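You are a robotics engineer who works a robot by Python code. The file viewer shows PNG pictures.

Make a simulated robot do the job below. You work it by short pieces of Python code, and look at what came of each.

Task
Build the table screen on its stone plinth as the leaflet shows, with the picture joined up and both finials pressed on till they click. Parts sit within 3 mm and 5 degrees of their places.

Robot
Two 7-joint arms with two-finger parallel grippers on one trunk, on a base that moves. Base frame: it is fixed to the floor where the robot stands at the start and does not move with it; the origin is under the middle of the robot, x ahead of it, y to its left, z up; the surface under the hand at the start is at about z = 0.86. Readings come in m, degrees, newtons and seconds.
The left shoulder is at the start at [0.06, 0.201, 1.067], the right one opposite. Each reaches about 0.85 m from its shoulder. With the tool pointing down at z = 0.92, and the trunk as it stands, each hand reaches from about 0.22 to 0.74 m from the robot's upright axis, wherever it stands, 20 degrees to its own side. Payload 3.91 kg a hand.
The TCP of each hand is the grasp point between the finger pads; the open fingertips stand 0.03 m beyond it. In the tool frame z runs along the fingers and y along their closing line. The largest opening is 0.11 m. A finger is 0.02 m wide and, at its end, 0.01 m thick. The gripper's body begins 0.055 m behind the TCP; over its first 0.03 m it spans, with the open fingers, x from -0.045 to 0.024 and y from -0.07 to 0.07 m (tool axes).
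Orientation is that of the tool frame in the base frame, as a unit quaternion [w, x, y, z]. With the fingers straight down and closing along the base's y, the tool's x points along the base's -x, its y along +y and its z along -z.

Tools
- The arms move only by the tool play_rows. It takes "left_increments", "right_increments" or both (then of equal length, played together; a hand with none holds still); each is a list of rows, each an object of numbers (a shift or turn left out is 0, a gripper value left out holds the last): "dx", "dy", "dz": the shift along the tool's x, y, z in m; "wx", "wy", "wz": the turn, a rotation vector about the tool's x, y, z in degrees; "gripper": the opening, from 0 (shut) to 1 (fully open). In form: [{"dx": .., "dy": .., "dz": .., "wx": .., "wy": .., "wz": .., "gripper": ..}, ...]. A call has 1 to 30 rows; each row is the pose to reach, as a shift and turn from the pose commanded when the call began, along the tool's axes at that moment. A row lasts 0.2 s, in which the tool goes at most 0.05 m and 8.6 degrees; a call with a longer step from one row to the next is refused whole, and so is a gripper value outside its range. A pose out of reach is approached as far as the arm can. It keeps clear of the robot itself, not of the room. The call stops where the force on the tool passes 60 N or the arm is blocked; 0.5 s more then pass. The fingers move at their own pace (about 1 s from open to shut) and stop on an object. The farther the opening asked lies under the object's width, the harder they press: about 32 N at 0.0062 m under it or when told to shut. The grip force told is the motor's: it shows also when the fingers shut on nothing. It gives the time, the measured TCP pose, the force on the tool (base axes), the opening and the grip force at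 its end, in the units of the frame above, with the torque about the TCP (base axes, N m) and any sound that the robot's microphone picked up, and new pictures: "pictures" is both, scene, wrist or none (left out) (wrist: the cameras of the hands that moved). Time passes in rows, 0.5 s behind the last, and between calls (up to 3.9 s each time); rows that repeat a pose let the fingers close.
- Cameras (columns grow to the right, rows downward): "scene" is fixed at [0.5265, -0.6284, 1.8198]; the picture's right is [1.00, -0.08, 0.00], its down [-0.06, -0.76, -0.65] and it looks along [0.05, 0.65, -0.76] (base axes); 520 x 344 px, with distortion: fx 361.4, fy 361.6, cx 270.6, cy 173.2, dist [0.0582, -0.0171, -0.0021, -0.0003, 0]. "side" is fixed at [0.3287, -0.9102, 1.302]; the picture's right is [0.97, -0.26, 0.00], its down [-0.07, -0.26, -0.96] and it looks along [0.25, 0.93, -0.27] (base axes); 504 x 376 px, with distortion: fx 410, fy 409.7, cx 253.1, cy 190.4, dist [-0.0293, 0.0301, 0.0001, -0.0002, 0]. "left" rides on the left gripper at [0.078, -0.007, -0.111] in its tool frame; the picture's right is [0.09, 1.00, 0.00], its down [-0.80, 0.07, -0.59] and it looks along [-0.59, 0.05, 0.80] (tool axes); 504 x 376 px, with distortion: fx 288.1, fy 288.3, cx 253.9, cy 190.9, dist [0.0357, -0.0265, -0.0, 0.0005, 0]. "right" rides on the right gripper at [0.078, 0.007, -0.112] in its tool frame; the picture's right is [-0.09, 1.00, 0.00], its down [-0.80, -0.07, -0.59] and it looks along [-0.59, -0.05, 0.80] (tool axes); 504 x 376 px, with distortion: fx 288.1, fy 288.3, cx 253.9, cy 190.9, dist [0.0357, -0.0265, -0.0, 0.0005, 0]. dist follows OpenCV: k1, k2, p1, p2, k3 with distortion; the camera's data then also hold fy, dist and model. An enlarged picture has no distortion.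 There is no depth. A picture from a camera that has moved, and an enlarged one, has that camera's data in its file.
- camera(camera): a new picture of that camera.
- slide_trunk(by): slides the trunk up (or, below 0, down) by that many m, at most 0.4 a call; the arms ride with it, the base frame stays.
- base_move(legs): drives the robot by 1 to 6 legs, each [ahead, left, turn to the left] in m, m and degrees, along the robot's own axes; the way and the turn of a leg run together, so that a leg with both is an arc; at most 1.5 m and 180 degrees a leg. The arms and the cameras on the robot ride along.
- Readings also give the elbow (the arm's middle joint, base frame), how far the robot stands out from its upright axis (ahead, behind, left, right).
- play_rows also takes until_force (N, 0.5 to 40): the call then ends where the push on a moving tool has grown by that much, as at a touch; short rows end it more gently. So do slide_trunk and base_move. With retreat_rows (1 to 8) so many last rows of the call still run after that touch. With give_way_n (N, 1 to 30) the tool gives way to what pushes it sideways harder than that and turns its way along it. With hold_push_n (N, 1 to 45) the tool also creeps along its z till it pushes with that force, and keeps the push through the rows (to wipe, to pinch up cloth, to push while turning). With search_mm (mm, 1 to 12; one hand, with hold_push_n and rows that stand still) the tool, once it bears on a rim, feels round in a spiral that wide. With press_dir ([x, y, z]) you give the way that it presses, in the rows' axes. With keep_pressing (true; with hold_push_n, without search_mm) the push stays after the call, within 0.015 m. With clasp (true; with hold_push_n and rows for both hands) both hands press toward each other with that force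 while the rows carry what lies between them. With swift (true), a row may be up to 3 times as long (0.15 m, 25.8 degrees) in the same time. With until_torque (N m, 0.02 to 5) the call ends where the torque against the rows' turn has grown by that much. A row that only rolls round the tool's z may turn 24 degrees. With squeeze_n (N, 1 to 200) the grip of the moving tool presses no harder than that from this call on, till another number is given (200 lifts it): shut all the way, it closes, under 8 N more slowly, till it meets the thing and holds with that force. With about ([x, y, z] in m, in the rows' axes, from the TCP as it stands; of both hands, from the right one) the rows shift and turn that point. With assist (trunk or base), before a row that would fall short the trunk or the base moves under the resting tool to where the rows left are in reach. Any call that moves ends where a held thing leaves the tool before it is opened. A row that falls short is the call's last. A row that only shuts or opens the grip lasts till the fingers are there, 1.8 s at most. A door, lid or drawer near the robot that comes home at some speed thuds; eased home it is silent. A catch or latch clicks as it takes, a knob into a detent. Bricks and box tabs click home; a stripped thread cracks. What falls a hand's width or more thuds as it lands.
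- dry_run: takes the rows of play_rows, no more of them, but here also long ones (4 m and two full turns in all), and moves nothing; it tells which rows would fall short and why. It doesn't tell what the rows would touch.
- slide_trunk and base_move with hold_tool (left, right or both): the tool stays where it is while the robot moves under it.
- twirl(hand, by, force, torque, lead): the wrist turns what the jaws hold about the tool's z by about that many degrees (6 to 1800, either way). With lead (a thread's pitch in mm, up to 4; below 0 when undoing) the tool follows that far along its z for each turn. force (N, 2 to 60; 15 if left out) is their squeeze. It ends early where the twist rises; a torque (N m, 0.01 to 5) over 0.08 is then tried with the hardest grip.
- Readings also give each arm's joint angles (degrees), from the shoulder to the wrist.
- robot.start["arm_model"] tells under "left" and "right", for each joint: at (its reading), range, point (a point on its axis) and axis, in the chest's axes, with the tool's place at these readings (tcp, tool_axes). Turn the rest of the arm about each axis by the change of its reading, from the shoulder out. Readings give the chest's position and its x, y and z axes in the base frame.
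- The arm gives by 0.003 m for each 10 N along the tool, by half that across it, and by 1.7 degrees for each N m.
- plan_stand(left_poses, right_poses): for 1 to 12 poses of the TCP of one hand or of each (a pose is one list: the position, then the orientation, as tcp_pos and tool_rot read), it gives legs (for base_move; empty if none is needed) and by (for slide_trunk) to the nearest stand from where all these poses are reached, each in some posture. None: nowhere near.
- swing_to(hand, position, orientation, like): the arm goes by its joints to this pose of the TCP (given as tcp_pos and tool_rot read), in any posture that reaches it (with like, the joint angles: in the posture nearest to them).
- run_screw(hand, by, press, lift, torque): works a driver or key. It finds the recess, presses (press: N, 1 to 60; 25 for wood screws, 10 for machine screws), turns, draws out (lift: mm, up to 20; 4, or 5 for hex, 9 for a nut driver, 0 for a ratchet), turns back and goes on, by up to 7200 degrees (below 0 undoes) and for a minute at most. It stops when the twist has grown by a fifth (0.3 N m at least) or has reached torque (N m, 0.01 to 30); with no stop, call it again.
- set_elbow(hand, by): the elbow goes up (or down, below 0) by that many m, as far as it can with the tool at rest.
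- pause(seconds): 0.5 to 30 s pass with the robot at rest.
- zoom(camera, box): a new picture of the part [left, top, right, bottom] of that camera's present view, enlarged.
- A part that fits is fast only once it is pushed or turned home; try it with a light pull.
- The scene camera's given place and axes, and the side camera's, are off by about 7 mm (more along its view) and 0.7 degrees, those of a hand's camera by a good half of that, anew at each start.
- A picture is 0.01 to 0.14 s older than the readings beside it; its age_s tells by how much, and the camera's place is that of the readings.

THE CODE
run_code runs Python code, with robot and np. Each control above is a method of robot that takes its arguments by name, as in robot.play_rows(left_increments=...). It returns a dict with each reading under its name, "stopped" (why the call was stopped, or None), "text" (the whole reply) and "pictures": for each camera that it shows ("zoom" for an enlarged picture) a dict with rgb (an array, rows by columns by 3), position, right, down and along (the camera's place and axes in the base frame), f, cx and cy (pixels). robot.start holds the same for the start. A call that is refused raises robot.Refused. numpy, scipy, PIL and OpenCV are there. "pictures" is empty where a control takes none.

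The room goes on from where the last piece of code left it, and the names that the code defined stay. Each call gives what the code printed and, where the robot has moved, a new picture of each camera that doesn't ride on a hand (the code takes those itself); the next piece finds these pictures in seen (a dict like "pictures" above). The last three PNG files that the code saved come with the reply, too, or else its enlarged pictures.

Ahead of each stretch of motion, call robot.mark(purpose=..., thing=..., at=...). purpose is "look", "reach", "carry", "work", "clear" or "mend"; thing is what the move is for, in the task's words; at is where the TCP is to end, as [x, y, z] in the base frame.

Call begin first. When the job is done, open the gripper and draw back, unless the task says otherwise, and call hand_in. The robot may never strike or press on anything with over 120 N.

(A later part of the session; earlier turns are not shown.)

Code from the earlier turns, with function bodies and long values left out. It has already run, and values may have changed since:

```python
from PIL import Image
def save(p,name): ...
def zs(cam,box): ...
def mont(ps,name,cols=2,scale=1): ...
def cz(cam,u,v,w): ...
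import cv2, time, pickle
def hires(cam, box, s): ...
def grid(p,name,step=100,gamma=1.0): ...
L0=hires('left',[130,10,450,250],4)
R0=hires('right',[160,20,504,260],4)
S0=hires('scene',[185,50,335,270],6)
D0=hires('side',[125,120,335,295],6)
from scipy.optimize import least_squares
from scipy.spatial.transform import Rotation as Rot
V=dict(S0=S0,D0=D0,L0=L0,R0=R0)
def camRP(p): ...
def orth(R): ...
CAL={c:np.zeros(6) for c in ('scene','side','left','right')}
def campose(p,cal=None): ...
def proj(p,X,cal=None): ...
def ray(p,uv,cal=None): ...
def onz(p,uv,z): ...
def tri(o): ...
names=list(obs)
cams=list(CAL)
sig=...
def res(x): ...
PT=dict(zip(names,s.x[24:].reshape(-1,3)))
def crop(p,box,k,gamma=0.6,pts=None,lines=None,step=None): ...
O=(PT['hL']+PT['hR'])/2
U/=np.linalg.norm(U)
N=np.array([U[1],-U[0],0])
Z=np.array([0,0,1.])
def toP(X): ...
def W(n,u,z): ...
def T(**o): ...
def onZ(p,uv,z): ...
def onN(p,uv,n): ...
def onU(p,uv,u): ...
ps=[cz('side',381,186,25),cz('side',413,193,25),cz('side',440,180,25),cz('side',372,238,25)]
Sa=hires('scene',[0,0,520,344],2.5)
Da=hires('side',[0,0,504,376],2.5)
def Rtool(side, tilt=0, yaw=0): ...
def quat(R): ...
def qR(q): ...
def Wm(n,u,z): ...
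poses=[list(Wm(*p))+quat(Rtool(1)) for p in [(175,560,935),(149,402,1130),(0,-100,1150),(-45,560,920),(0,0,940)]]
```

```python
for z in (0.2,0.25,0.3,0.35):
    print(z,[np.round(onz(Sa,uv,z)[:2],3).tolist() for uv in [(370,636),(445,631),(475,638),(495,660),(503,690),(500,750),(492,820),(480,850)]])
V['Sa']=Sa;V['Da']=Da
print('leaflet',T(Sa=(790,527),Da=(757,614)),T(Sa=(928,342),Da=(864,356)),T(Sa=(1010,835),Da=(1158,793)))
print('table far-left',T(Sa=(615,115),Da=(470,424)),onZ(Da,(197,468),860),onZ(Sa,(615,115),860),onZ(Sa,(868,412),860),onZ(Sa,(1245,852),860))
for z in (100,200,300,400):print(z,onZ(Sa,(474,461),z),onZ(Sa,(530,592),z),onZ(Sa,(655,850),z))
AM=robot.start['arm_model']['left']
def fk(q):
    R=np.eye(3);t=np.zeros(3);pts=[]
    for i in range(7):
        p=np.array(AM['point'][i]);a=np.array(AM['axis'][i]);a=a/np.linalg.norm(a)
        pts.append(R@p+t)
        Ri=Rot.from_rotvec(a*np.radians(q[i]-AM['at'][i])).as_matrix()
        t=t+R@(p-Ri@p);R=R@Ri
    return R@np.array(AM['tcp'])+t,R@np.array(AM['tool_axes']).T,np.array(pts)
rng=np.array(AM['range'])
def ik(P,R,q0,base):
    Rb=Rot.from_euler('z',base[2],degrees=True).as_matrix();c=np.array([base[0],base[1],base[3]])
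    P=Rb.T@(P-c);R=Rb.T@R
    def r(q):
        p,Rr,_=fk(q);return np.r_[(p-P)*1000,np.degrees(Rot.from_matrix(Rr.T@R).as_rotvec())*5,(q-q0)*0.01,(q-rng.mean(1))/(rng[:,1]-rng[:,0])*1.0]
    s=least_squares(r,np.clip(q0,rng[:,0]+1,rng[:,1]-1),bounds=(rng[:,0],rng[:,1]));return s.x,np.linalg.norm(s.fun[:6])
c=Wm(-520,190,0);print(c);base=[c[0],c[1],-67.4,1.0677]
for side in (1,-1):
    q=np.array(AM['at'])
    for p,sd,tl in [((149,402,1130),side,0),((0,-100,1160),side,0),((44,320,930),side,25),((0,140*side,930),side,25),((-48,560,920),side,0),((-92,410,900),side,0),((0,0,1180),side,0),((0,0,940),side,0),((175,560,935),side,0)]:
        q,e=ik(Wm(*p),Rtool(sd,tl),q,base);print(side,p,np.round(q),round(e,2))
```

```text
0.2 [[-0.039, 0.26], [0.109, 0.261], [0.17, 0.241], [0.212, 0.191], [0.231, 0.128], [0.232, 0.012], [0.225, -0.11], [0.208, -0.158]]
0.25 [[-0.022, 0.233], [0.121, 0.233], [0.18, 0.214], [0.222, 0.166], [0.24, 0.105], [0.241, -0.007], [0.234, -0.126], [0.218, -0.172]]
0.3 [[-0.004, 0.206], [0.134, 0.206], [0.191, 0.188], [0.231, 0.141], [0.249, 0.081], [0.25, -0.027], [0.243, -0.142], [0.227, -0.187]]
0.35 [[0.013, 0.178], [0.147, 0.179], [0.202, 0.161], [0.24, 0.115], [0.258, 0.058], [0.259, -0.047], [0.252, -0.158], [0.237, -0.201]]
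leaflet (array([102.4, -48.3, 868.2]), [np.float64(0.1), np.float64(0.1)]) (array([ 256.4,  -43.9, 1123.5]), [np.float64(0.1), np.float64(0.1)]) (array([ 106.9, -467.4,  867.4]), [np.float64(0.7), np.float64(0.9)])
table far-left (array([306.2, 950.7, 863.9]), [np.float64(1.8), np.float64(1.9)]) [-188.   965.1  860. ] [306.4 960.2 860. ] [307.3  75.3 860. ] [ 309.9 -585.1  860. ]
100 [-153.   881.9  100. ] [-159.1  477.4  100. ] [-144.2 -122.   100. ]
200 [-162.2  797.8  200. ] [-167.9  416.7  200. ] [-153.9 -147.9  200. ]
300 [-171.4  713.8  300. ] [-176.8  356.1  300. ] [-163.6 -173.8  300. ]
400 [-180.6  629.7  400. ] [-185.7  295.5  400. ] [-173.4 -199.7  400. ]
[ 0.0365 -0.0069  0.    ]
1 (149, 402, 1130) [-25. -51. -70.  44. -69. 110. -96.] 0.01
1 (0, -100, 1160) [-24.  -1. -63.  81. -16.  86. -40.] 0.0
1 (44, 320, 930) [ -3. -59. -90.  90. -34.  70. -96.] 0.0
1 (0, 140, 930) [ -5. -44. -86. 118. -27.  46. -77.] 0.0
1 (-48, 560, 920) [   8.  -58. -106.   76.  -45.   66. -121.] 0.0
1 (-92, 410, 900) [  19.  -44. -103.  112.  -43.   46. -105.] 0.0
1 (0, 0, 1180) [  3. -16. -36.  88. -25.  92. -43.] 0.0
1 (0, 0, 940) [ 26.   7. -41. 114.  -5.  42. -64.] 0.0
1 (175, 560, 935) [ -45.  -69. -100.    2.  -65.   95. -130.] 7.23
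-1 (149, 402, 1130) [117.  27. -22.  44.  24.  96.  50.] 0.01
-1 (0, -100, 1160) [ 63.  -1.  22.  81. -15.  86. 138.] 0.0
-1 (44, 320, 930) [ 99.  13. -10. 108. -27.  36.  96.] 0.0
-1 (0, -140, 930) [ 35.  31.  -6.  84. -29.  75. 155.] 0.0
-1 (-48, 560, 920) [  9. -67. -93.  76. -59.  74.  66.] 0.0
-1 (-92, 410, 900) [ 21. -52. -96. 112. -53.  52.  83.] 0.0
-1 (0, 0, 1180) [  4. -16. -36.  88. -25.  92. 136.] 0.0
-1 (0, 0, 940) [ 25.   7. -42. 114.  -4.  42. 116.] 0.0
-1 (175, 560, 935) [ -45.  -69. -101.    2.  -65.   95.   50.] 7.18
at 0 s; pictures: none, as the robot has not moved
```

```python
from scipy.spatial import ConvexHull
from scipy.ndimage import map_coordinates, gaussian_filter
PAR={};PRI={}
def par(k,v,s):
    PAR[k]=np.array(v,float).reshape(-1);PRI[k]=(PAR[k].copy(),np.ones(len(PAR[k]))*np.array(s,float))
def box(x0,x1,y0,y1,z0,z1):
    v=np.array([[x,y,z] for x in(x0,x1) for y in(y0,y1) for z in(z0,z1)],float);return v,v[BI]
BI=np.array([(0,1),(2,3),(4,5),(6,7),(0,2),(1,3),(4,6),(5,7),(0,4),(1,5),(2,6),(3,7)])
def loop(v): v=np.array(v,float);return np.stack([v,np.roll(v,-1,0)],1)
def rect(cx,cy,a,b,z): return loop([(cx-a/2,cy-b/2,z),(cx+a/2,cy-b/2,z),(cx+a/2,cy+b/2,z),(cx-a/2,cy+b/2,z)])
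TH=np.arange(16)*np.pi/8
def circ(cx,cy,r,z): return loop(np.c_[cx+r*1.015*np.cos(TH),cy+r*1.015*np.sin(TH),np.full(16,z)])
def sil(C,r0,z0,r1,z1):
    t=np.array([-C[1],C[0],0]);t/=np.linalg.norm(t);return np.array([[s*r0*t+[0,0,z0],s*r1*t+[0,0,z1]] for s in(1,-1)])
def sh_plinth(P,C):
    a,b,h,hs,ha,hb,ss,sa,sb=P['d_plinth'];v,e=box(-a/2,a/2,-b/2,b/2,-h,0)
    return [v],np.concatenate([e]+[rect(0,s*hs,ha,hb,0) for s in(1,-1)]+[rect(0,s*ss,sa,sb,0) for s in(1,-1)])
def sh_post(P,C):
    a,b,h,g,c,r,ph,ta,tb,th=P['d_post']
    v1,e1=box(-a/2,-g/2,-b/2,b/2,0,h);v2,e2=box(g/2,a/2,-b/2,b/2,0,h);v3,_=box(-a/2,a/2,-c/2,c/2,0,h);v4,e4=box(-ta/2,ta/2,-tb/2,tb/2,-th,0)
    v5=np.r_[circ(0,0,r*.93,h)[:,0],circ(0,0,r*.93,h+ph)[:,0]]
    return [v1,v2,v3,v4,v5],np.concatenate([e1,e2,e4[[0,1,2,3,4,6,8,10]],sil(C,r,h+4,r,h+ph-3)])
def sh_br(P,C):
    t,h,t0,t1,th=P['d_br'];o=P['d_bro'].reshape(-1,2)
    ol=np.r_[[[0,0]],[[o[0,0],0]],o[1:-1],[[o[-1,0],h]],[[0,h]]]
    f=np.c_[np.full(len(ol),-t/2),ol];g=f*[-1,1,1];v,e=box(-t/2,t/2,t0,t1,-th,0)
    mid=np.array([[-t/2,0,o[3,1]],[t/2,0,o[3,1]]])
    return [np.r_[f[:5],g[:5],mid],np.r_[f[4:],g[4:],mid],v],np.concatenate([loop(f),loop(g),np.stack([f,g],1)[[0,1,-1]],e[[0,1,2,3,4,6,8,10]]])
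def sh_box(k):
    def f(P,C):
        a,b,h=P[k];v,e=box(-a/2,a/2,-b/2,b/2,0,h);return [v],e
    return f
def sh_rail(P,C):
    a,b,h,ta,tb=P['d_rail'];v,e=box(-a/2,a/2,-b/2,b/2,0,h);v1,e1=box(-ta/2,ta/2,b/2,tb/2,0,h);v2,e2=box(-ta/2,ta/2,-b/2,-tb/2,0,h)
    k=[1,3,4,5,6,7,10,11];return [v,v1,v2],np.concatenate([e,e1[k],e2[k]])
def sh_top(P,C):
    a,b,h,hs,r=P['d_top'];v,e=box(-a/2,a/2,-b/2,b/2,0,h);return [v],np.concatenate([e,circ(0,hs,r,h),circ(0,-hs,r,h)])
def sh_fin(P,C):
    r,h,R,H,top=P['d_fin']
    v=np.r_[circ(0,0,r*.96,0)[:,0],circ(0,0,r*.96,H)[:,0]];v2=np.r_[circ(0,0,R*.96,H)[:,0],circ(0,0,R*.65,H+8)[:,0],[[0,0,top]]]
    return [v,v2],np.concatenate([circ(0,0,r,0),circ(0,0,R,H),sil(C,r,1,r,h-1)])
def sh_occ(*b):
    return lambda P,C:([box(*b)[0]],np.zeros((0,2,3)))
SH=dict(plinth=sh_plinth,post1=sh_post,post2=sh_post,br1=sh_br,br2=sh_br,apron=sh_box('d_apron'),s1=sh_box('d_s1'),s2=sh_box('d_s2'),s3=sh_box('d_s3'),rail=sh_rail,top=sh_top,fin1=sh_fin,fin2=sh_fin,
 hp1=sh_box('d_hp'),hp2=sh_box('d_hp'),hb1=sh_box('d_hb'),hb2=sh_box('d_hb'),tray=sh_box('d_tray'),ha=sh_occ(-8,8,-43,43,0,10),h1=sh_occ(-8,8,-43,43,0,10),h2=sh_occ(-8,8,-43,43,0,10),h3=sh_occ(-8,8,-43,43,0,10))
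par('d_plinth',[99.6,320.6,27,100.6,14,12.5,133.7,6.4,19],2)
par('d_post',[20,25,204,7.6,11.5,4.5,26,13,11.5,22],[1,1,2,1,1,1,2,1,1,4])
par('d_br',[6,100.3,-35.5,-17.5,13],[1,2,1,1,3]);par('d_bro',[-43.4,0,-45.5,11,-40.8,26.7,-31.7,36,-30.5,46,-23.5,71,-15.7,92,-8,100],1)
par('d_apron',[6,186.7,36],2);par('d_s1',[6,186.3,46],2);par('d_s2',[6,186.3,50],2);par('d_s3',[6,186.3,50],2)
par('d_rail',[15,171.5,15,6,187],2);par('d_top',[23,260,13,100.4,5],2);par('d_fin',[9.2,14,11.2,18,32],1.5)
par('d_hp',[36,36,24],2);par('d_hb',[20,55,16],3);par('d_tray',[298,440,8],5)
POS0=dict(plinth=(0,0,886.3,0),post1=(148.4,401.5,892,0),post2=(148.8,321.6,892,0),br1=(43.2,426.9,884,0),br2=(43.9,346.8,884,0),apron=(-45.3,561.2,868,0),s1=(97.3,561.4,868,0),s2=(175,562,868,0),s3=(20.5,561.4,868,0),rail=(-91.8,408,868,-0.5),top=(-13.7,527.8,868,0),fin1=(159.4,245.5,868,0),fin2=(132.4,524.3,868,0),
 hp1=(148.4,401.5,868,0),hp2=(148.8,321.6,868,0),hb1=(43,403.5,868,0),hb2=(43,323.5,868,0),tray=(43,436,860,0),ha=(-45.3,561.2,868,0),h1=(97.3,561.4,868,0),h2=(175,562,868,0),h3=(20.5,561.4,868,0))
for k,v in POS0.items(): par('p_'+k,[v[0],v[1],v[2],0,0,v[3]],[10,10,10,.02,.02,2] if k not in('br1','br2','s1','s2','s3','apron') else [10,10,10,.02,1,2])
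for c in cams: par('c_'+c,np.zeros(6),np.r_[np.array(sig[c][:3])*1000,np.degrees(sig[c][3:])]);PAR['c_'+c]=np.r_[CAL[c][:3]*1000,np.degrees(CAL[c][3:])]
STATE={k:'p_'+k for k in POS0}
B=np.array([N,U,Z]).T   # plinth-frame axes in base
def rv(d): return cv2.Rodrigues(np.radians(np.asarray(d,float)))[0]
def toolP(r,h='left'): return B.T@qR(r[h+'_tool_rot']),toP(r[h+'_tcp_pos'])*1000
def vtool(v,P):
    R,t=v['tool'];d=P[v['nz']];return rv(d[3:])@R,t+d[:3]
def vcam(v,P):
    if 'Rp' not in v: v['Rp']=B.T@orth(camRP(v)[0]);v['Cp']=toP(v['position'])*1000
    R,C=v['Rp'],v['Cp'];d=P['c_'+v['cam']];R,C=R@rv(d[3:]),C+R@d[:3]
    if v['cam']=='left':
        d=P[v['nz']];Q=rv(d[3:]);t=v['tool'][1];R,C=Q@R,Q@(C-t)+t+d[:3]
    return R,C
def opose(v,o,P):
    k=v['state'][o];d=P[k];R=rv(d[3:])@NOM.get(k,np.eye(3));t=d[:3]
    if k[0]=='g':
        Rt,tt=vtool(v,P);return Rt@R,Rt@t+tt
    return R,t
NOM={}
def geom(v,o,P,C):
    R,t=opose(v,o,P);s,e=SH[o](P,R.T@(C-t));return s,e@R.T+t,R,t
def pj(v,R,C,X):
    Y=(X-C)@R;return np.stack([v['f']*Y[...,0]/Y[...,2]+v['cx'],v['f']*Y[...,1]/Y[...,2]+v['cy']],-1)
def gripsol(R,t,gap):
    g=gap*500
    return [box(*b)[0]@R.T+t for b in [(-13,13,g-1,g+14,-5,33),(-13,13,-g-14,-g+1,-5,33),(-14,14,g-1,g+22,-60,5),(-14,14,-g-22,-g+1,-60,5),(-46,27,-74,74,-110,-50),(-42,42,-50,50,-250,-100)]]
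def samples(v,objs=None,sp=9):
    R,C=vcam(v,PAR);eq=[];E={}
    for o in v['state']:
        s,e,Ro,t=geom(v,o,PAR,C);E[o]=e
        eq+=[ConvexHull(x@Ro.T+t).equations for x in s]
    for g in v['grips']: eq+=[ConvexHull(x).equations for x in gripsol(*g)]
    out={};H,W_=v['rgb'].shape[:2]
    for o,e in E.items():
        if len(e)==0 or (objs and o not in objs): continue
        uv=pj(v,R,C,e);L=np.linalg.norm(uv[:,1]-uv[:,0],axis=1)
        n=np.clip((L/sp).astype(int),1,60);n[L<1.5]=0
        ei=np.repeat(np.arange(len(e)),n)
        if len(ei)==0: continue
        t=np.concatenate([(np.arange(k)+.5)/k for k in n if k])
        X=e[ei,0]*(1-t[:,None])+e[ei,1]*t[:,None];p=pj(v,R,C,X)
        ok=(p[:,0]>14)&(p[:,0]<W_-14)&(p[:,1]>14)&(p[:,1]<H-14)&(((X-C)@R)[:,2]>20)
        d=C-X;dist=np.linalg.norm(d,axis=1);d/=dist[:,None]
        for q in eq:
            a=d@q[:,:3].T;b=X@q[:,:3].T+q[:,3]+0.15
            with np.errstate(all='ignore'): s=-b/a
            lo=np.where(a<0,s,-1e9).max(1);hi=np.where(a>0,s,1e9).min(1)
            ok&=~((np.maximum(lo,0)<np.minimum(hi,dist-15))&~((np.abs(a)<1e-9)&(b>0)).any(1))
        tg=pj(v,R,C,X+1e-3*(e[ei,1]-e[ei,0]))-p;tg/=np.linalg.norm(tg,axis=1)[:,None]+1e-12
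        if ok.any(): out[o]=(ei[ok],t[ok],p[ok],tg[ok],np.minimum(L[ei[ok]]/3,3))
    return out
def measure(v,w,objs=None):
    if 'lin' not in v: v['lin']=gaussian_filter(v['rgb'].astype(np.float32),(.6,.6,0))
    out={};ss=np.arange(-w-1,w+1.01,.25)
    for o,(ei,t,p,tg,hl) in samples(v,objs).items():
        nr=np.c_[-tg[:,1],tg[:,0]]
        G=p[:,None,None]+ss[None,:,None,None]*nr[:,None,None]+(np.linspace(-1,1,5)[None,None,:,None]*hl[:,None,None,None])*tg[:,None,None]
        I=np.stack([map_coordinates(v['lin'][...,c],[G[...,1],G[...,0]],order=1).mean(2) for c in range(3)],-1)
        g=np.linalg.norm(I[:,6:]-I[:,:-6],axis=2)/1.5;s=ss[3:-3]
        pk=(g[:,1:-1]>=g[:,2:])&(g[:,1:-1]>g[:,:-2]);sc=np.where(pk,g[:,1:-1]*np.exp(-.5*(s[1:-1]/(w*.8))**2),0)
        j=sc.argmax(1)+1;i=np.arange(len(j));gm=g[i,j];ok=(sc.max(1)>0)&(gm>5)
        off=s[j]+.25*.5*(g[i,j-1]-g[i,j+1])/np.minimum(g[i,j-1]-2*gm+g[i,j+1],-1e-6)
        if ok.any(): out[o]=(ei[ok],t[ok],(p+off[:,None]*nr)[ok],nr[ok],np.clip(gm[ok]/25,.2,1))
    return out
def vres(v,M,P):
    R,C=vcam(v,P);r=[np.zeros(0)]
    for o,(ei,t,p,nr,wt) in M.items():
        e=geom(v,o,P,C)[1];X=e[ei,0]*(1-t[:,None])+e[ei,1]*t[:,None]
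        sg=np.hypot(0.8,0.2*v['f']/np.linalg.norm(X-C,axis=1))
        r.append(((pj(v,R,C,X)-p)*nr).sum(1)*wt/sg)
    for k,uv in v.get('pts',{}).items():
        X=P[k]
        if k[0]=='t': Rt,tt=vtool(v,P);X=Rt@X+tt
        r.append((pj(v,R,C,X)-uv)/0.5)
    return np.concatenate(r)
class Spy(dict):
    def __getitem__(s,k): s.used.add(k);return dict.__getitem__(s,k)
def fit(views,keys,ws=(4,3,2),objs=None,show=True):
    idx={};n=0
    for k in keys: idx[k]=n;n+=len(PAR[k])
    for w in ws:
        Ms=[measure(v,w*v.get('wk',1),objs) for v in views]
        Js=[]
        for v,M in zip(views,Ms):
            sp=Spy(PAR);sp.used=set();r=vres(v,M,sp);J=np.zeros((len(r),n))
            for k in keys:
                if k not in sp.used: continue
                for i in range(len(PAR[k])):
                    PAR[k][i]+=1e-3;J[:,idx[k]+i]=(vres(v,M,PAR)-r)*1e3;PAR[k][i]-=1e-3
            Js.append((r,J))
        r0=np.concatenate([a for a,b in Js]);J=np.concatenate([b for a,b in Js])
        pw=np.concatenate([1/PRI[k][1]**2 for k in keys]);pd=np.concatenate([PAR[k]-PRI[k][0] for k in keys]);dx=np.zeros(n)
        for it in range(12):
            r=r0+J@dx;wt=1/(1+(r/(0.25*w*(2 if it<3 else 1)))**2);A=(J.T*wt)@J+np.diag(pw);dx=-np.linalg.solve(A,(J.T*wt)@r0+pw*pd)
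        for k in keys: PAR[k]+=dx[idx[k]:idx[k]+len(PAR[k])]
    sd=np.sqrt(np.diag(np.linalg.inv(A)))
    for c in cams: CAL[c]=np.r_[PAR['c_'+c][:3]/1000,np.radians(PAR['c_'+c][3:])]
    if show:
        print('n',len(r),'median res',[round(float(np.median(np.abs(a+b@dx))),2) if len(a) else None for a,b in Js])
        for k in (keys if show is True else show): print(k,np.round(PAR[k],2),'+-',np.round(sd[idx[k]:idx[k]+len(PAR[k])],2)[:6])
def over(v,boxx=None,k=1,gamma=0.7,objs=None,dots=True):
    if boxx is None: boxx=[0,0,v['rgb'].shape[1],v['rgb'].shape[0]]
    boxx=[int(b) for b in boxx];o=crop(v,boxx,k,gamma)
    if dots:
      for _,(ei,t,p,tg,hl) in samples(v,objs,sp=4).items():
        for q in p: cv2.circle(o,tuple(np.round((q-boxx[:2])*k*16).astype(int).tolist()),14,(0,255,0),-1,cv2.LINE_AA,4)
    return o
def around(v,X,half=50,k=4,**kw):
    R,C=vcam(v,PAR);c=pj(v,R,C,np.array(X,float));return over(v,[c[0]-half,c[1]-half,c[0]+half,c[1]+half],k,**kw)
def tag(v,r,nz):
    if nz not in PAR: par(nz,np.zeros(6),[.25]*3+[.08]*3)
    v['nz']=nz;v['tool']=toolP(r);v['state']=dict(STATE);v['grips']=[(*toolP(r,h),r[h+'_finger_gap']) for h in('left','right')];return v
VIEWS=[tag(v,robot.start,'n0') for v in (S0,D0,L0,R0)]
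t0=time.time()
fit(VIEWS,[k for k in PAR if k not in('p_ha','p_h1','p_h2','p_h3')]);print(time.time()-t0)
Image.fromarray(over(S0)).save('a.png');Image.fromarray(over(D0)).save('b.png');Image.fromarray(over(L0)).save('c.png')
```

```text
n 4287 median res [0.12, 0.13, 0.11, 0.11]
d_plinth [ 99.99 320.65  27.49 100.22  14.53  12.55 133.3    6.8   18.9 ] +- [0.24 0.7  0.14 0.25 0.24 0.23]
d_post [ 19.36  25.26 203.72   7.03  11.5    4.91  26.    13.    11.5   22.  ] +- [0.12 0.29 0.49 0.1  1.   0.1 ]
d_br [  5.25 100.12 -35.5  -17.5   13.  ] +- [0.1 0.4 1.  1.  3. ]
d_bro [-43.59   0.   -45.75  11.45 -41.55  26.22 -31.4   36.01 -31.64  46.43 -25.13  71.44 -16.21  92.16  -8.37 100.  ] +- [0.32 1.   0.29 0.71 0.4  0.6 ]
d_apron [  5.25 186.75  35.65] +- [0.07 0.49 0.39]
d_s1 [  5.36 186.24  45.68] +- [0.13 0.45 0.39]
d_s2 [  6.12 187.9   50.72] +- [0.27 1.09 0.71]
d_s3 [  5.3  186.53  49.51] +- [0.08 0.46 0.31]
d_rail [ 15.29 170.39  14.36   5.75 185.98] +- [0.08 0.54 0.23 0.21 0.53]
d_top [ 23.92 260.3   12.55 100.2    5.61] +- [0.12 0.59 0.15 0.24 0.08]
d_fin [ 9.38 14.   11.48 18.1  32.  ] +- [0.18 1.5  0.21 0.3  1.5 ]
d_hp [35.14 36.36 23.95] +- [0.29 0.41 0.26]
d_hb [21.31 51.88 16.09] +- [0.21 0.24 0.22]
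d_tray [299.33 439.4    7.46] +- [0.67 1.26 0.15]
p_plinth [  0.34  -0.55 887.54  -0.01  -0.     0.08] +- [1.46 1.55 1.46 0.02 0.02 0.13]
p_post1 [148.08 400.47 892.95   0.     0.     0.55] +- [1.57 1.62 1.49 0.02 0.02 0.43]
p_post2 [148.37 320.42 892.9    0.01   0.01   0.56] +- [1.53 1.6  1.49 0.02 0.02 0.48]
p_br1 [ 42.69 426.5  884.97  -0.     0.11   0.37] +- [1.51 1.5  1.48 0.02 0.13 0.28]
p_br2 [ 43.04 346.46 884.9    0.     0.06   0.36] +- [1.46 1.47 1.48 0.02 0.14 0.3 ]
p_apron [-45.89 560.32 869.17  -0.     0.61   0.19] +- [1.59 1.55 1.52 0.02 0.33 0.13]
p_s1 [ 97.62 561.18 868.78   0.    -0.12   0.25] +- [1.67 1.63 1.53 0.02 0.31 0.14]
p_s2 [173.54 562.66 868.46  -0.     0.6    0.18] +- [1.76 1.77 1.63 0.02 0.55 0.18]
p_s3 [ 20.46 560.75 869.08   0.    -0.06   0.24] +- [1.62 1.58 1.51 0.02 0.26 0.13]
p_rail [-91.8  407.77 869.91  -0.    -0.    -0.58] +- [1.43 1.44 1.5  0.02 0.02 0.13]
p_top [-13.28 526.89 869.29  -0.    -0.     0.16] +- [1.56 1.53 1.49 0.02 0.02 0.13]
p_fin1 [159.68 244.47 868.66  -0.    -0.     0.  ] +- [1.55 1.65 1.52 0.02 0.02 2.  ]
p_fin2 [132.75 524.59 868.54  -0.    -0.    -0.  ] +- [1.69 1.72 1.55 0.02 0.02 2.  ]
p_hp1 [148.23 400.62 868.66   0.     0.    -0.06] +- [1.58 1.61 1.52 0.02 0.02 0.71]
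p_hp2 [148.39 320.43 868.71   0.     0.     0.44] +- [1.55 1.63 1.53 0.02 0.02 0.72]
p_hb1 [ 43.09 400.42 868.6    0.     0.     0.09] +- [1.49 1.5  1.51 0.02 0.02 0.35]
p_hb2 [ 43.31 320.32 868.71   0.     0.     0.15] +- [1.45 1.48 1.5  0.02 0.02 0.3 ]
p_tray [ 43.66 435.08 860.03  -0.    -0.01  -0.02] +- [1.52 1.58 1.49 0.02 0.02 0.13]
c_scene [-7.61 -2.92 -2.77 -0.35 -0.56 -0.31] +- [2.2  1.85 2.75 0.06 0.09 0.1 ]
c_side [-0.56 -3.13 -5.45 -0.56 -0.15  0.44] +- [2.65 1.51 2.84 0.03 0.12 0.04]
c_left [-0.05  0.73  1.63 -0.29  0.15 -0.03] +- [1.53 1.49 1.46 0.11 0.12 0.13]
c_right [ 0.47 -0.8   1.4  -0.07 -0.13 -0.22] +- [1.51 1.5  1.41 0.11 0.11 0.1 ]
n0 [ 0.01 -0.01 -0.01  0.   -0.02  0.01] +- [0.25 0.25 0.25 0.08 0.08 0.08]
4.382903575897217
at 0 s; pictures: a.png, b.png, c.png
```

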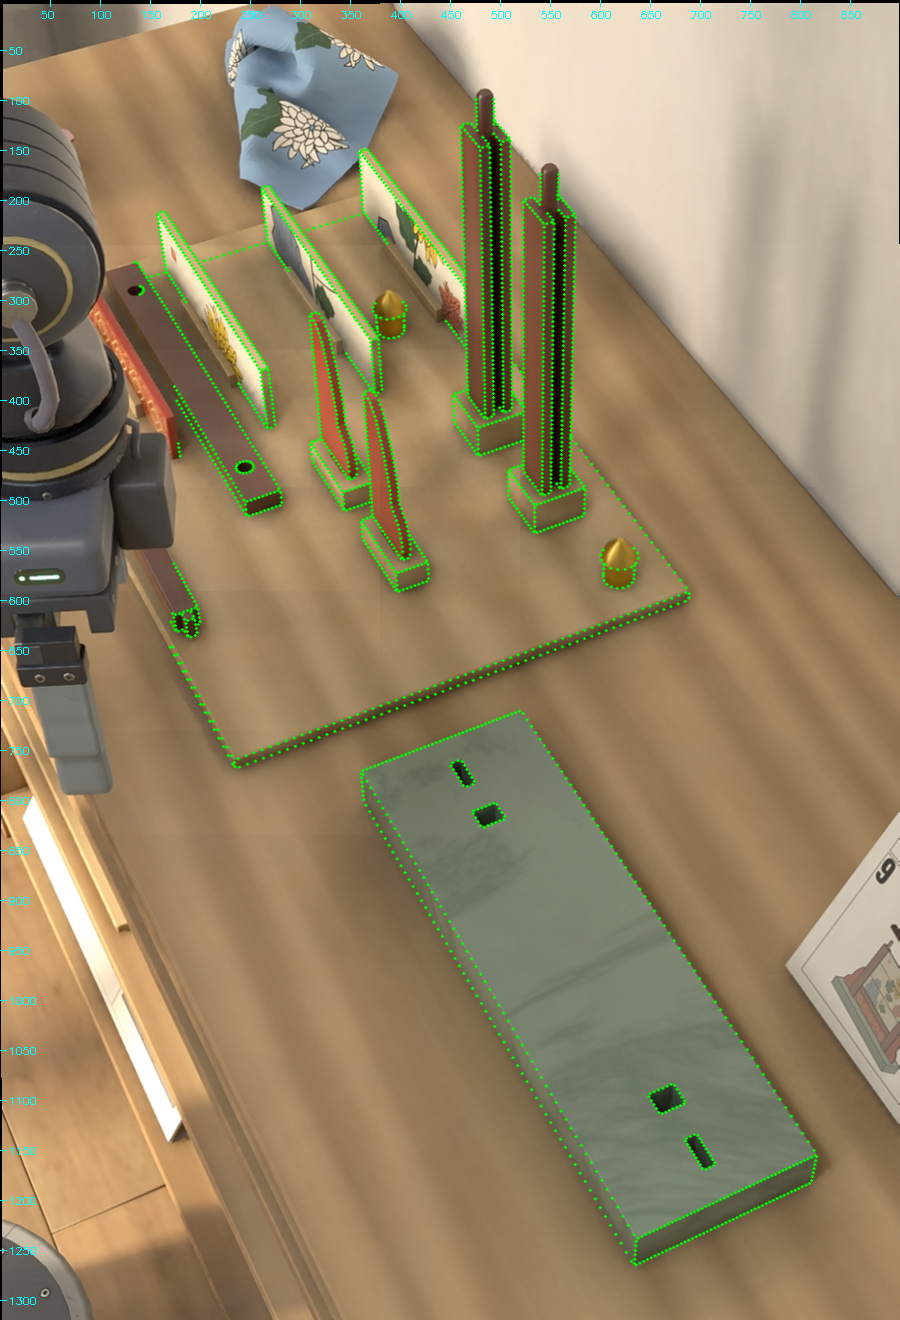

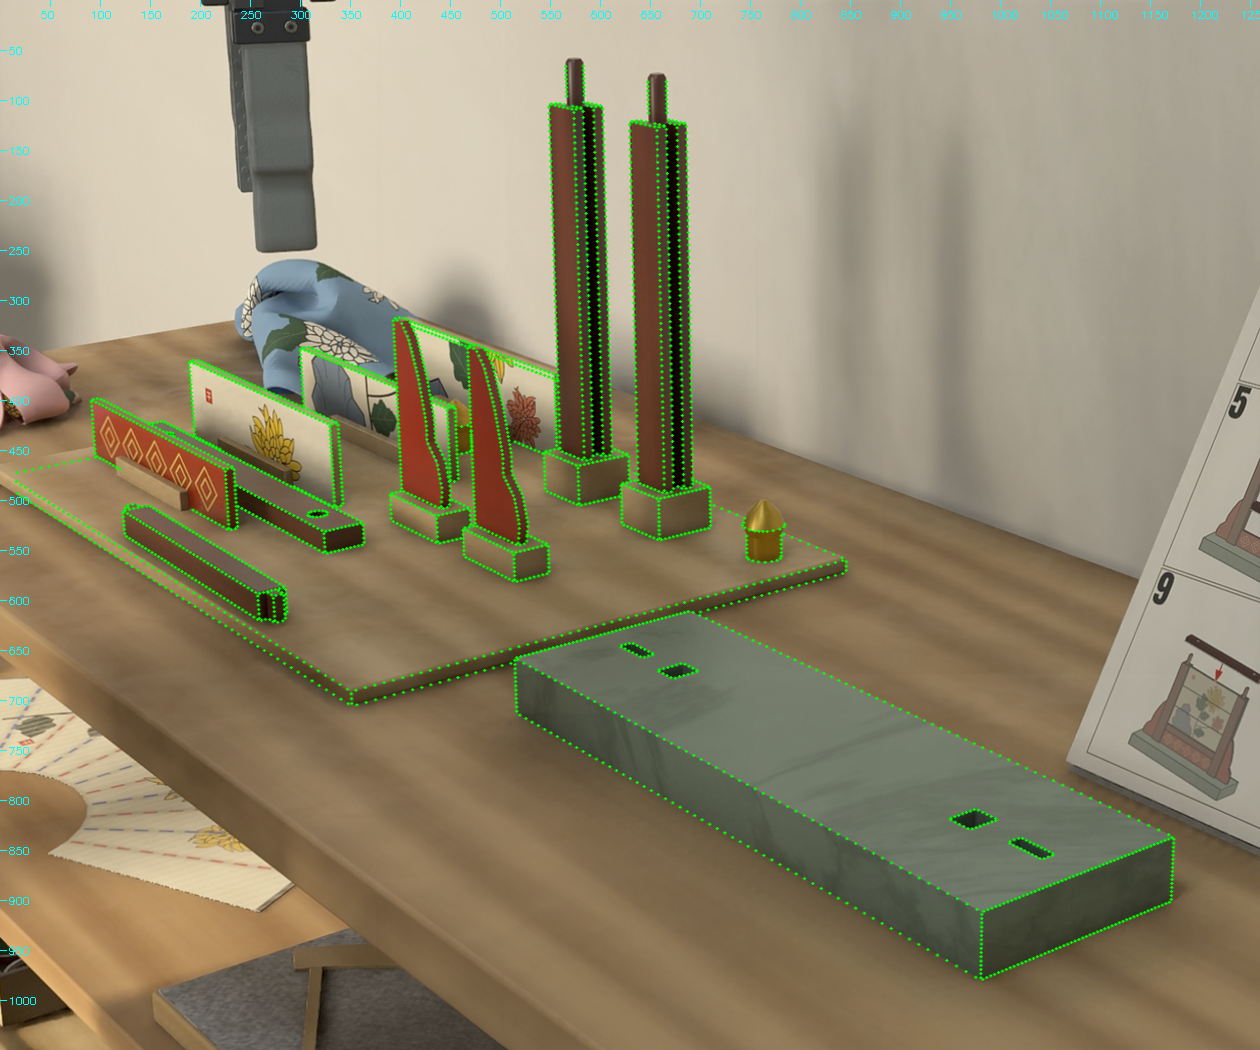

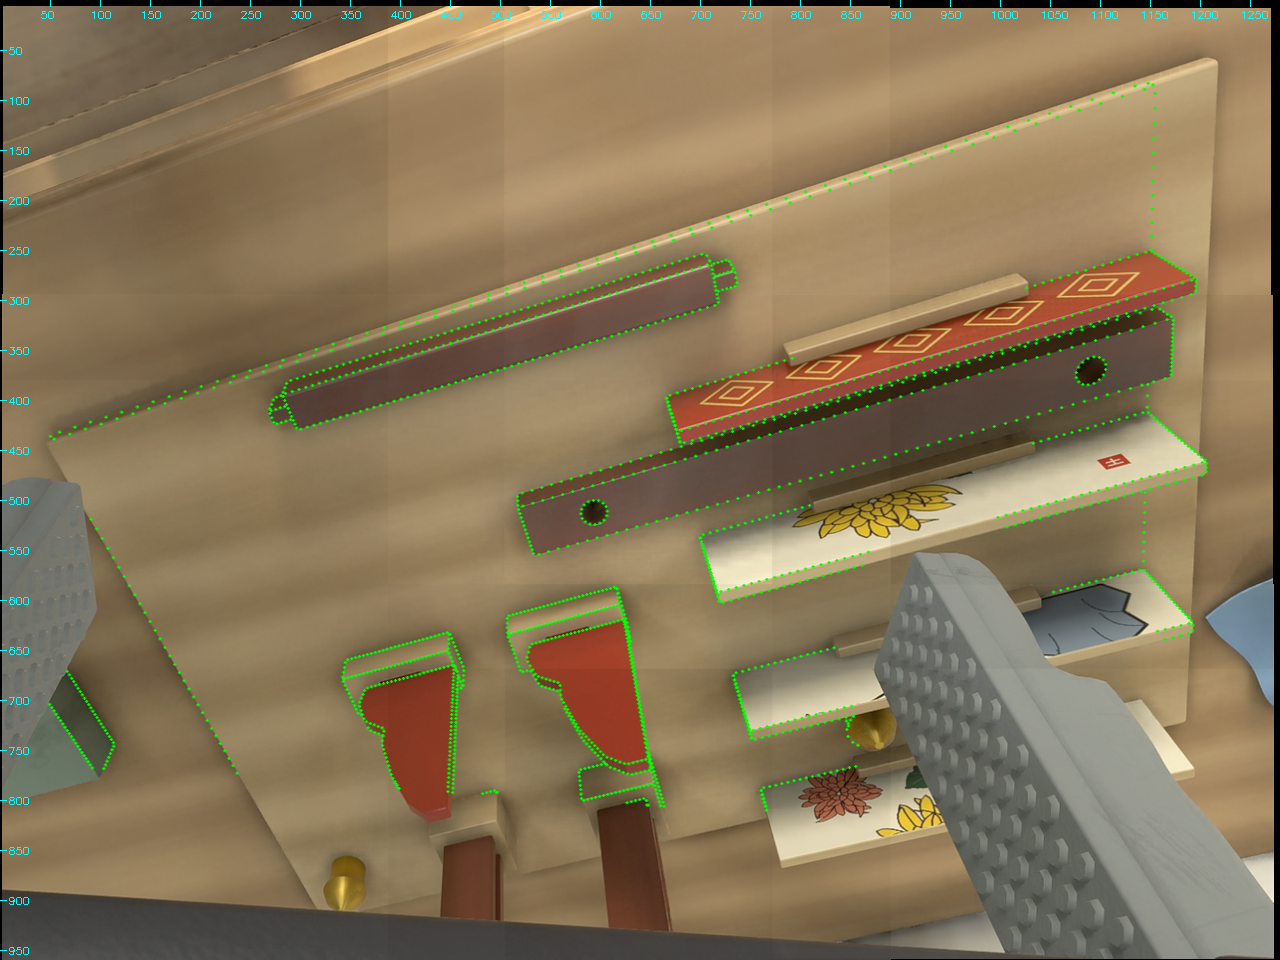

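```python
PAR['d_tray'][1]+=20;PAR['p_tray'][1]+=10;par('d_tray',PAR['d_tray'],10);PRI['p_tray'][0][1]+=10
fl=lambda a:[float(x) for x in a]
robot.mark(purpose='reach',thing='first post',at=fl(Wm(148,320,1090)))
r=robot.base_move(legs=[[-0.01,0.08,-60]]);print(r['text']);LAST=r
print(toolP(r))
```

```text
t: 3.0
left_tcp_pos: [0.4706, 0.0121, 1.2155]
left_tool_rot: [-0.002, 0.496, 0.869, 0.0]
left_force: [0.5, -0.5, 0.2]
left_ft_torque: [-0.03, 0.03, 0.0]
left_finger_gap: 0.1102
left_grip_force: 0.0
left_joint angles: [23.5, -16.2, 12.8, 95.1, -16.2, 96.6, -13.6]
left_elbow: [0.2538, 0.2347, 1.3834]
right_tcp_pos: [0.2252, -0.2514, 1.1566]
right_tool_rot: [0.0, 0.496, 0.869, 0.0]
right_force: [-0.4, -0.5, 0.1]
right_ft_torque: [0.0, 0.0, 0.02]
right_finger_gap: 0.1101
right_grip_force: 0.0
right_joint angles: [92.9, -44.1, 104.9, 85.1, 22.9, 87.5, 12.8]
right_elbow: [0.0093, -0.0251, 1.3745]
trunk travel left (down, up): [-0.511, 0.079]
robot x, y, heading: [0.0319, 0.0716, -59.3]
stands out: [0.422, 0.287, 0.421, 0.287]
chest position: [0.0298, 0.0706, 1.0671]
chest axes: [[0.5086, -0.861, -0.0007], [0.861, 0.5086, -0.0008], [0.001, -0.0002, 1.0]]
(array([[-0.1388,  0.9903, -0.0024],
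       [ 0.9903,  0.1388,  0.0032],
       [ 0.0035, -0.002 , -1.    ]]), array([-111.9202,   40.8545, 1215.5   ]))
at 3 s; pictures: scene, side
```

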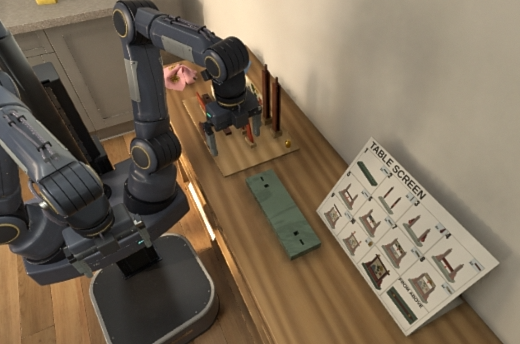

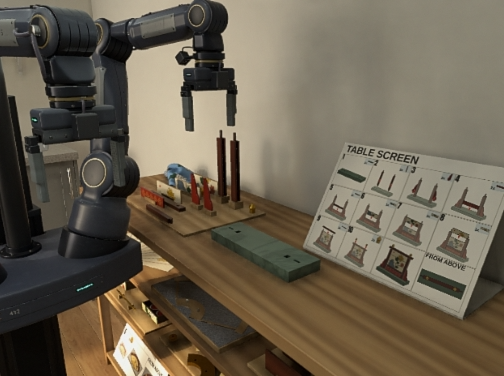

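```python
NV=[0]
FIX={'scene':(S0,6,185,50),'side':(D0,6,125,120)}
def snap(cam,pts=None,boxx=None,s=6,m=8):
    if boxx is None:
        v0,k,l,t=FIX[cam];R,C=vcam(v0,PAR);uv=pj(v0,R,C,np.array(pts,float))/k+[l,t]
        boxx=[int(uv[:,0].min()-m),max(0,int(uv[:,1].min()-m)),int(uv[:,0].max()+m),int(uv[:,1].max()+m)]
    return tag(hires(cam,boxx,s),LAST,'n%d'%NV[0])
NV[0]+=1
L1=snap('left',boxx=[150,0,480,240],s=4)
R_,t_=toolP(LAST);gp=box(-30,30,-75,75,-100,35)[0]@R_.T+t_
S1=snap('scene',gp);D1=snap('side',gp)
Image.fromarray(over(L1)).save('a.png');mont([over(S1,k=1.5),over(D1,k=1.5)],'b.png')
```

```text
at 3 s; pictures: a.png, b.png
```

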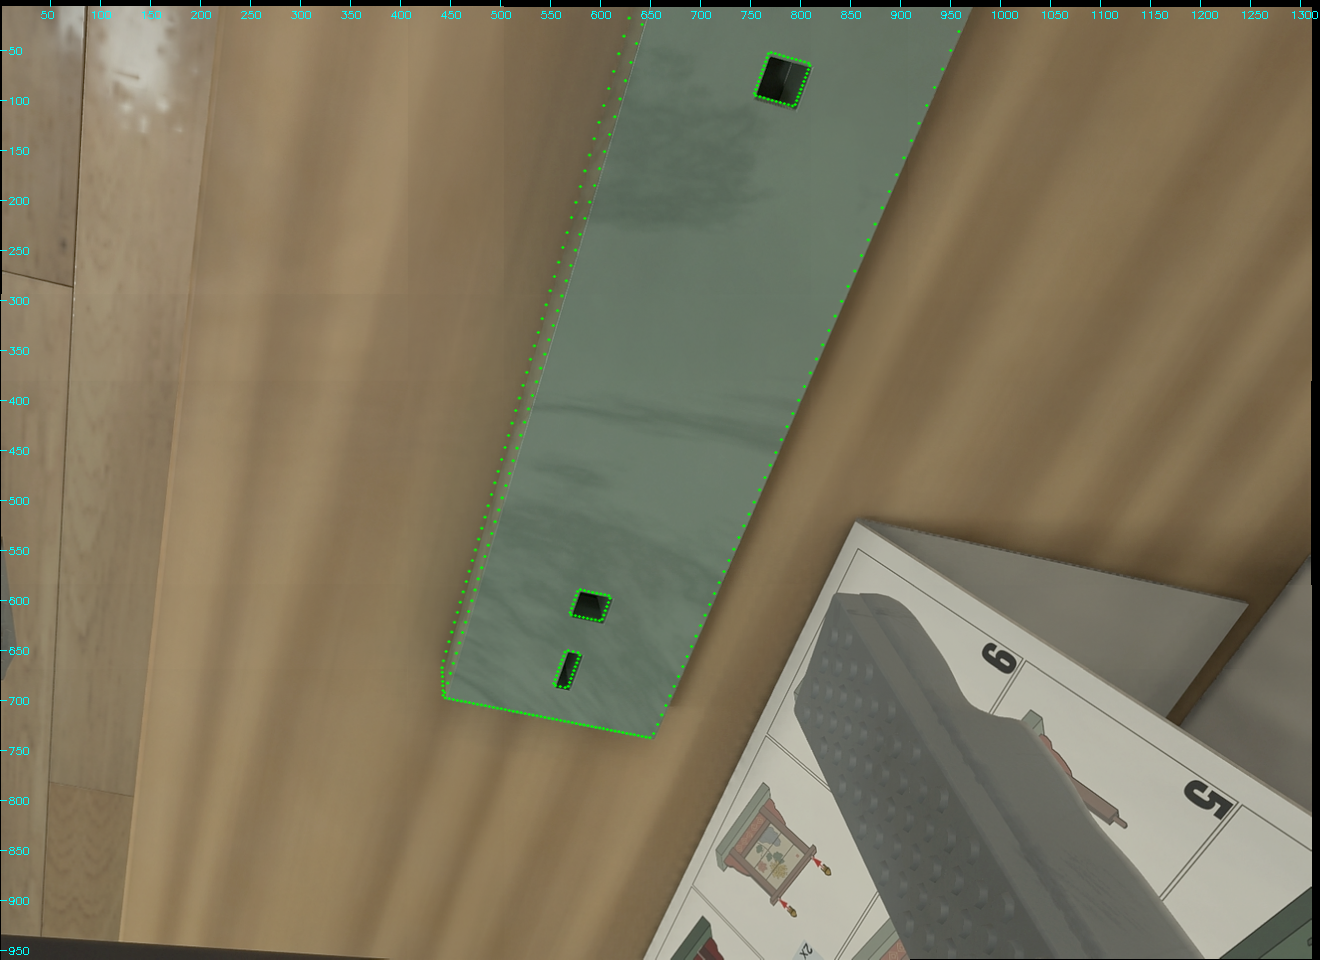

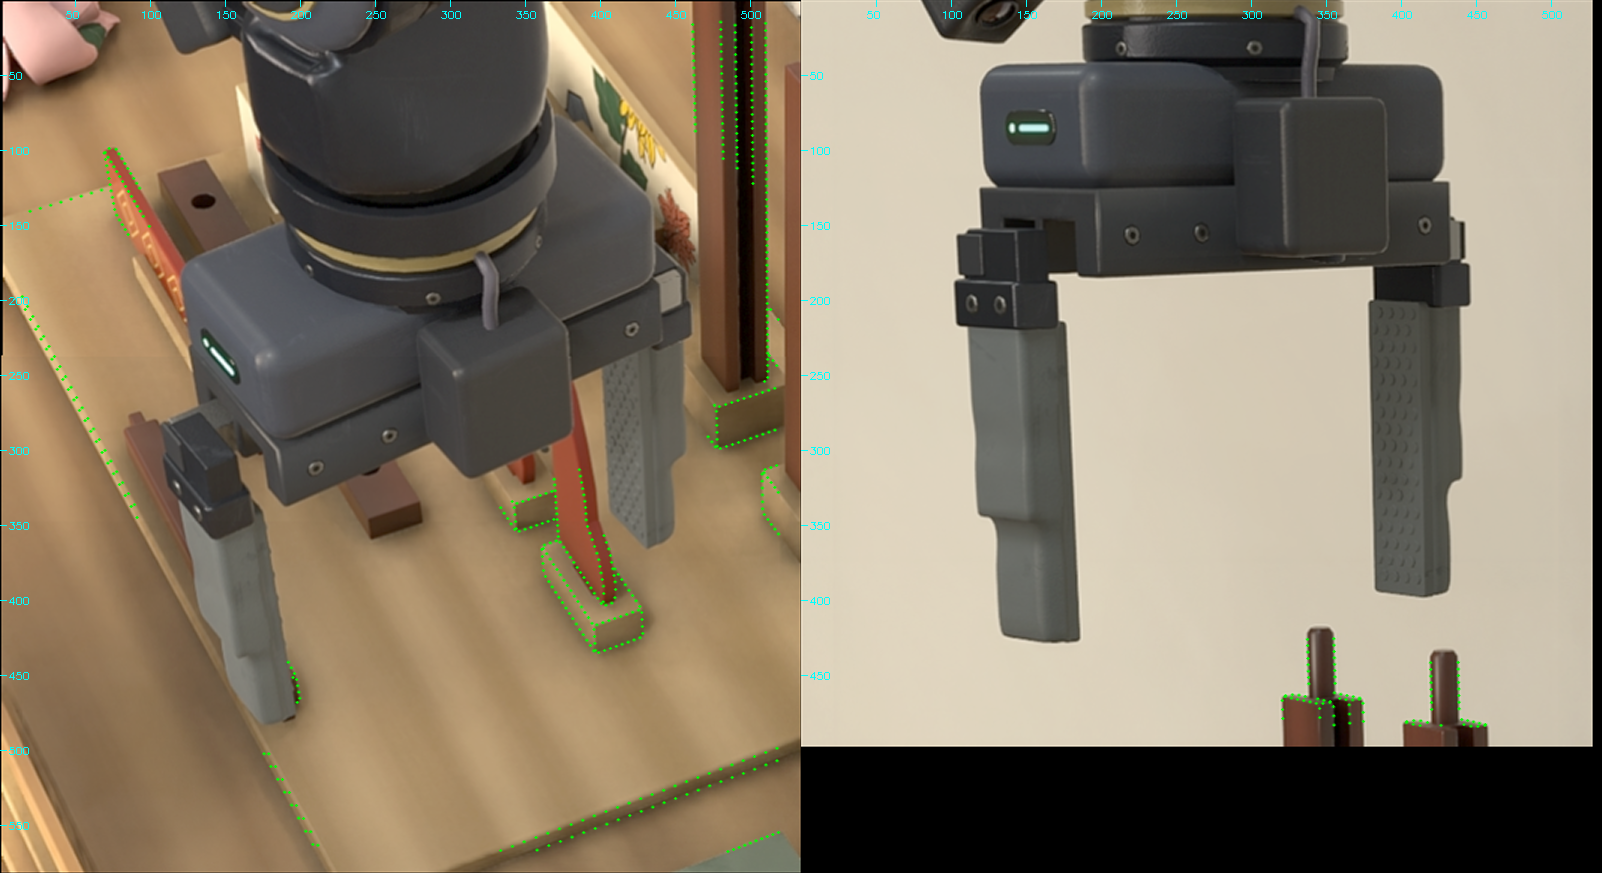

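```python
VIEWS+=[L1]
ALLK=lambda:[k for k in PAR if k not in('p_ha','p_h1','p_h2','p_h3')]
fit(VIEWS,ALLK(),ws=(6,4,3,2),show=['p_plinth','p_post1','p_post2','c_left','n0','n1'])
def tri2(o):
    A=np.zeros((3,3));b=np.zeros(3)
    for v,uv in o:
        R,C=vcam(v,PAR);d=R@np.array([(uv[0]-v['cx'])/v['f'],(uv[1]-v['cy'])/v['f'],1]);d/=np.linalg.norm(d);M=np.eye(3)-np.outer(d,d);A+=M;b+=M@C
    return np.linalg.solve(A,b)
for a,b in [((316,467),(1132,235)),((389.5,436),(1202,232.5)),((631.5,329),(1424.5,225.5)),((177.5,486),(971.5,302.5)),((198,513),(1000.5,305)),((286,506),(1088,277)),((650,548),(1426,597)),((276,445),(1085,191))]:
    X=tri2([(S1,np.array(a)/1.5),(D1,(np.array(b)-[801,0])/1.5)]);print(np.round(R_.T@(X-t_),1))
def sh_grip(P,C):
    g=P['gap_'][0];w,th,tip,bw,bl,bz,go=P['d_grip'];g=g+go;S=[];E=[]
    for s in(1,-1):
        v,e=box(-w,w,s*g,s*(g+th),8,tip);v2,e2=box(-w,w,s*g,s*(g+th),-35,8);S+=[v,v2];E+=[e[[0,2,5,7,9,11]],e2[[0,2]]]
    v,e=box(-bw,bw,-bl,bl,bz-20,bz);S+=[v,box(-46,-20,-20,20,-103,-58)[0]];E+=[e[[0,1,2,3,5,7]]]
    return S,np.concatenate(E)
mont([crop(D1,[110,330,230,450],5),crop(D1,[350,300,470,420],5),crop(S1,[120,380,240,500],5),crop(S1,[370,270,490,390],5)],'a.png')
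```

```text
n 4556 median res [0.12, 0.13, 0.1, 0.09, 0.09]
p_plinth [  0.3   -1.73 887.65  -0.    -0.01   0.15] +- [1.06 1.14 1.45 0.02 0.02 0.12]
p_post1 [147.8  399.88 893.     0.    -0.     0.46] +- [1.34 1.35 1.47 0.02 0.02 0.42]
p_post2 [148.17 319.77 892.98   0.     0.     0.44] +- [1.3  1.36 1.47 0.02 0.02 0.47]
c_left [-0.3   0.1   1.25 -0.36  0.06 -0.04] +- [0.96 1.21 1.22 0.08 0.11 0.11]
n0 [ 0.05  0.   -0.06  0.01 -0.02  0.04] +- [0.25 0.25 0.23 0.07 0.07 0.06]
n1 [-0.03  0.03  0.05 -0.01  0.01 -0.03] +- [0.25 0.25 0.23 0.07 0.07 0.06]
[-24.3 -43.3 -64.1]
[-24.8 -22.8 -64.2]
[-24.7  48.5 -64.1]
[  4.7 -68.7 -48.8]
[ -6.8 -68.9 -48.6]
[-21.6 -52.9 -54.5]
[-10.9  59.7  30.6]
[-20.9 -52.5 -73.8]
at 3 s; pictures: a.png
```

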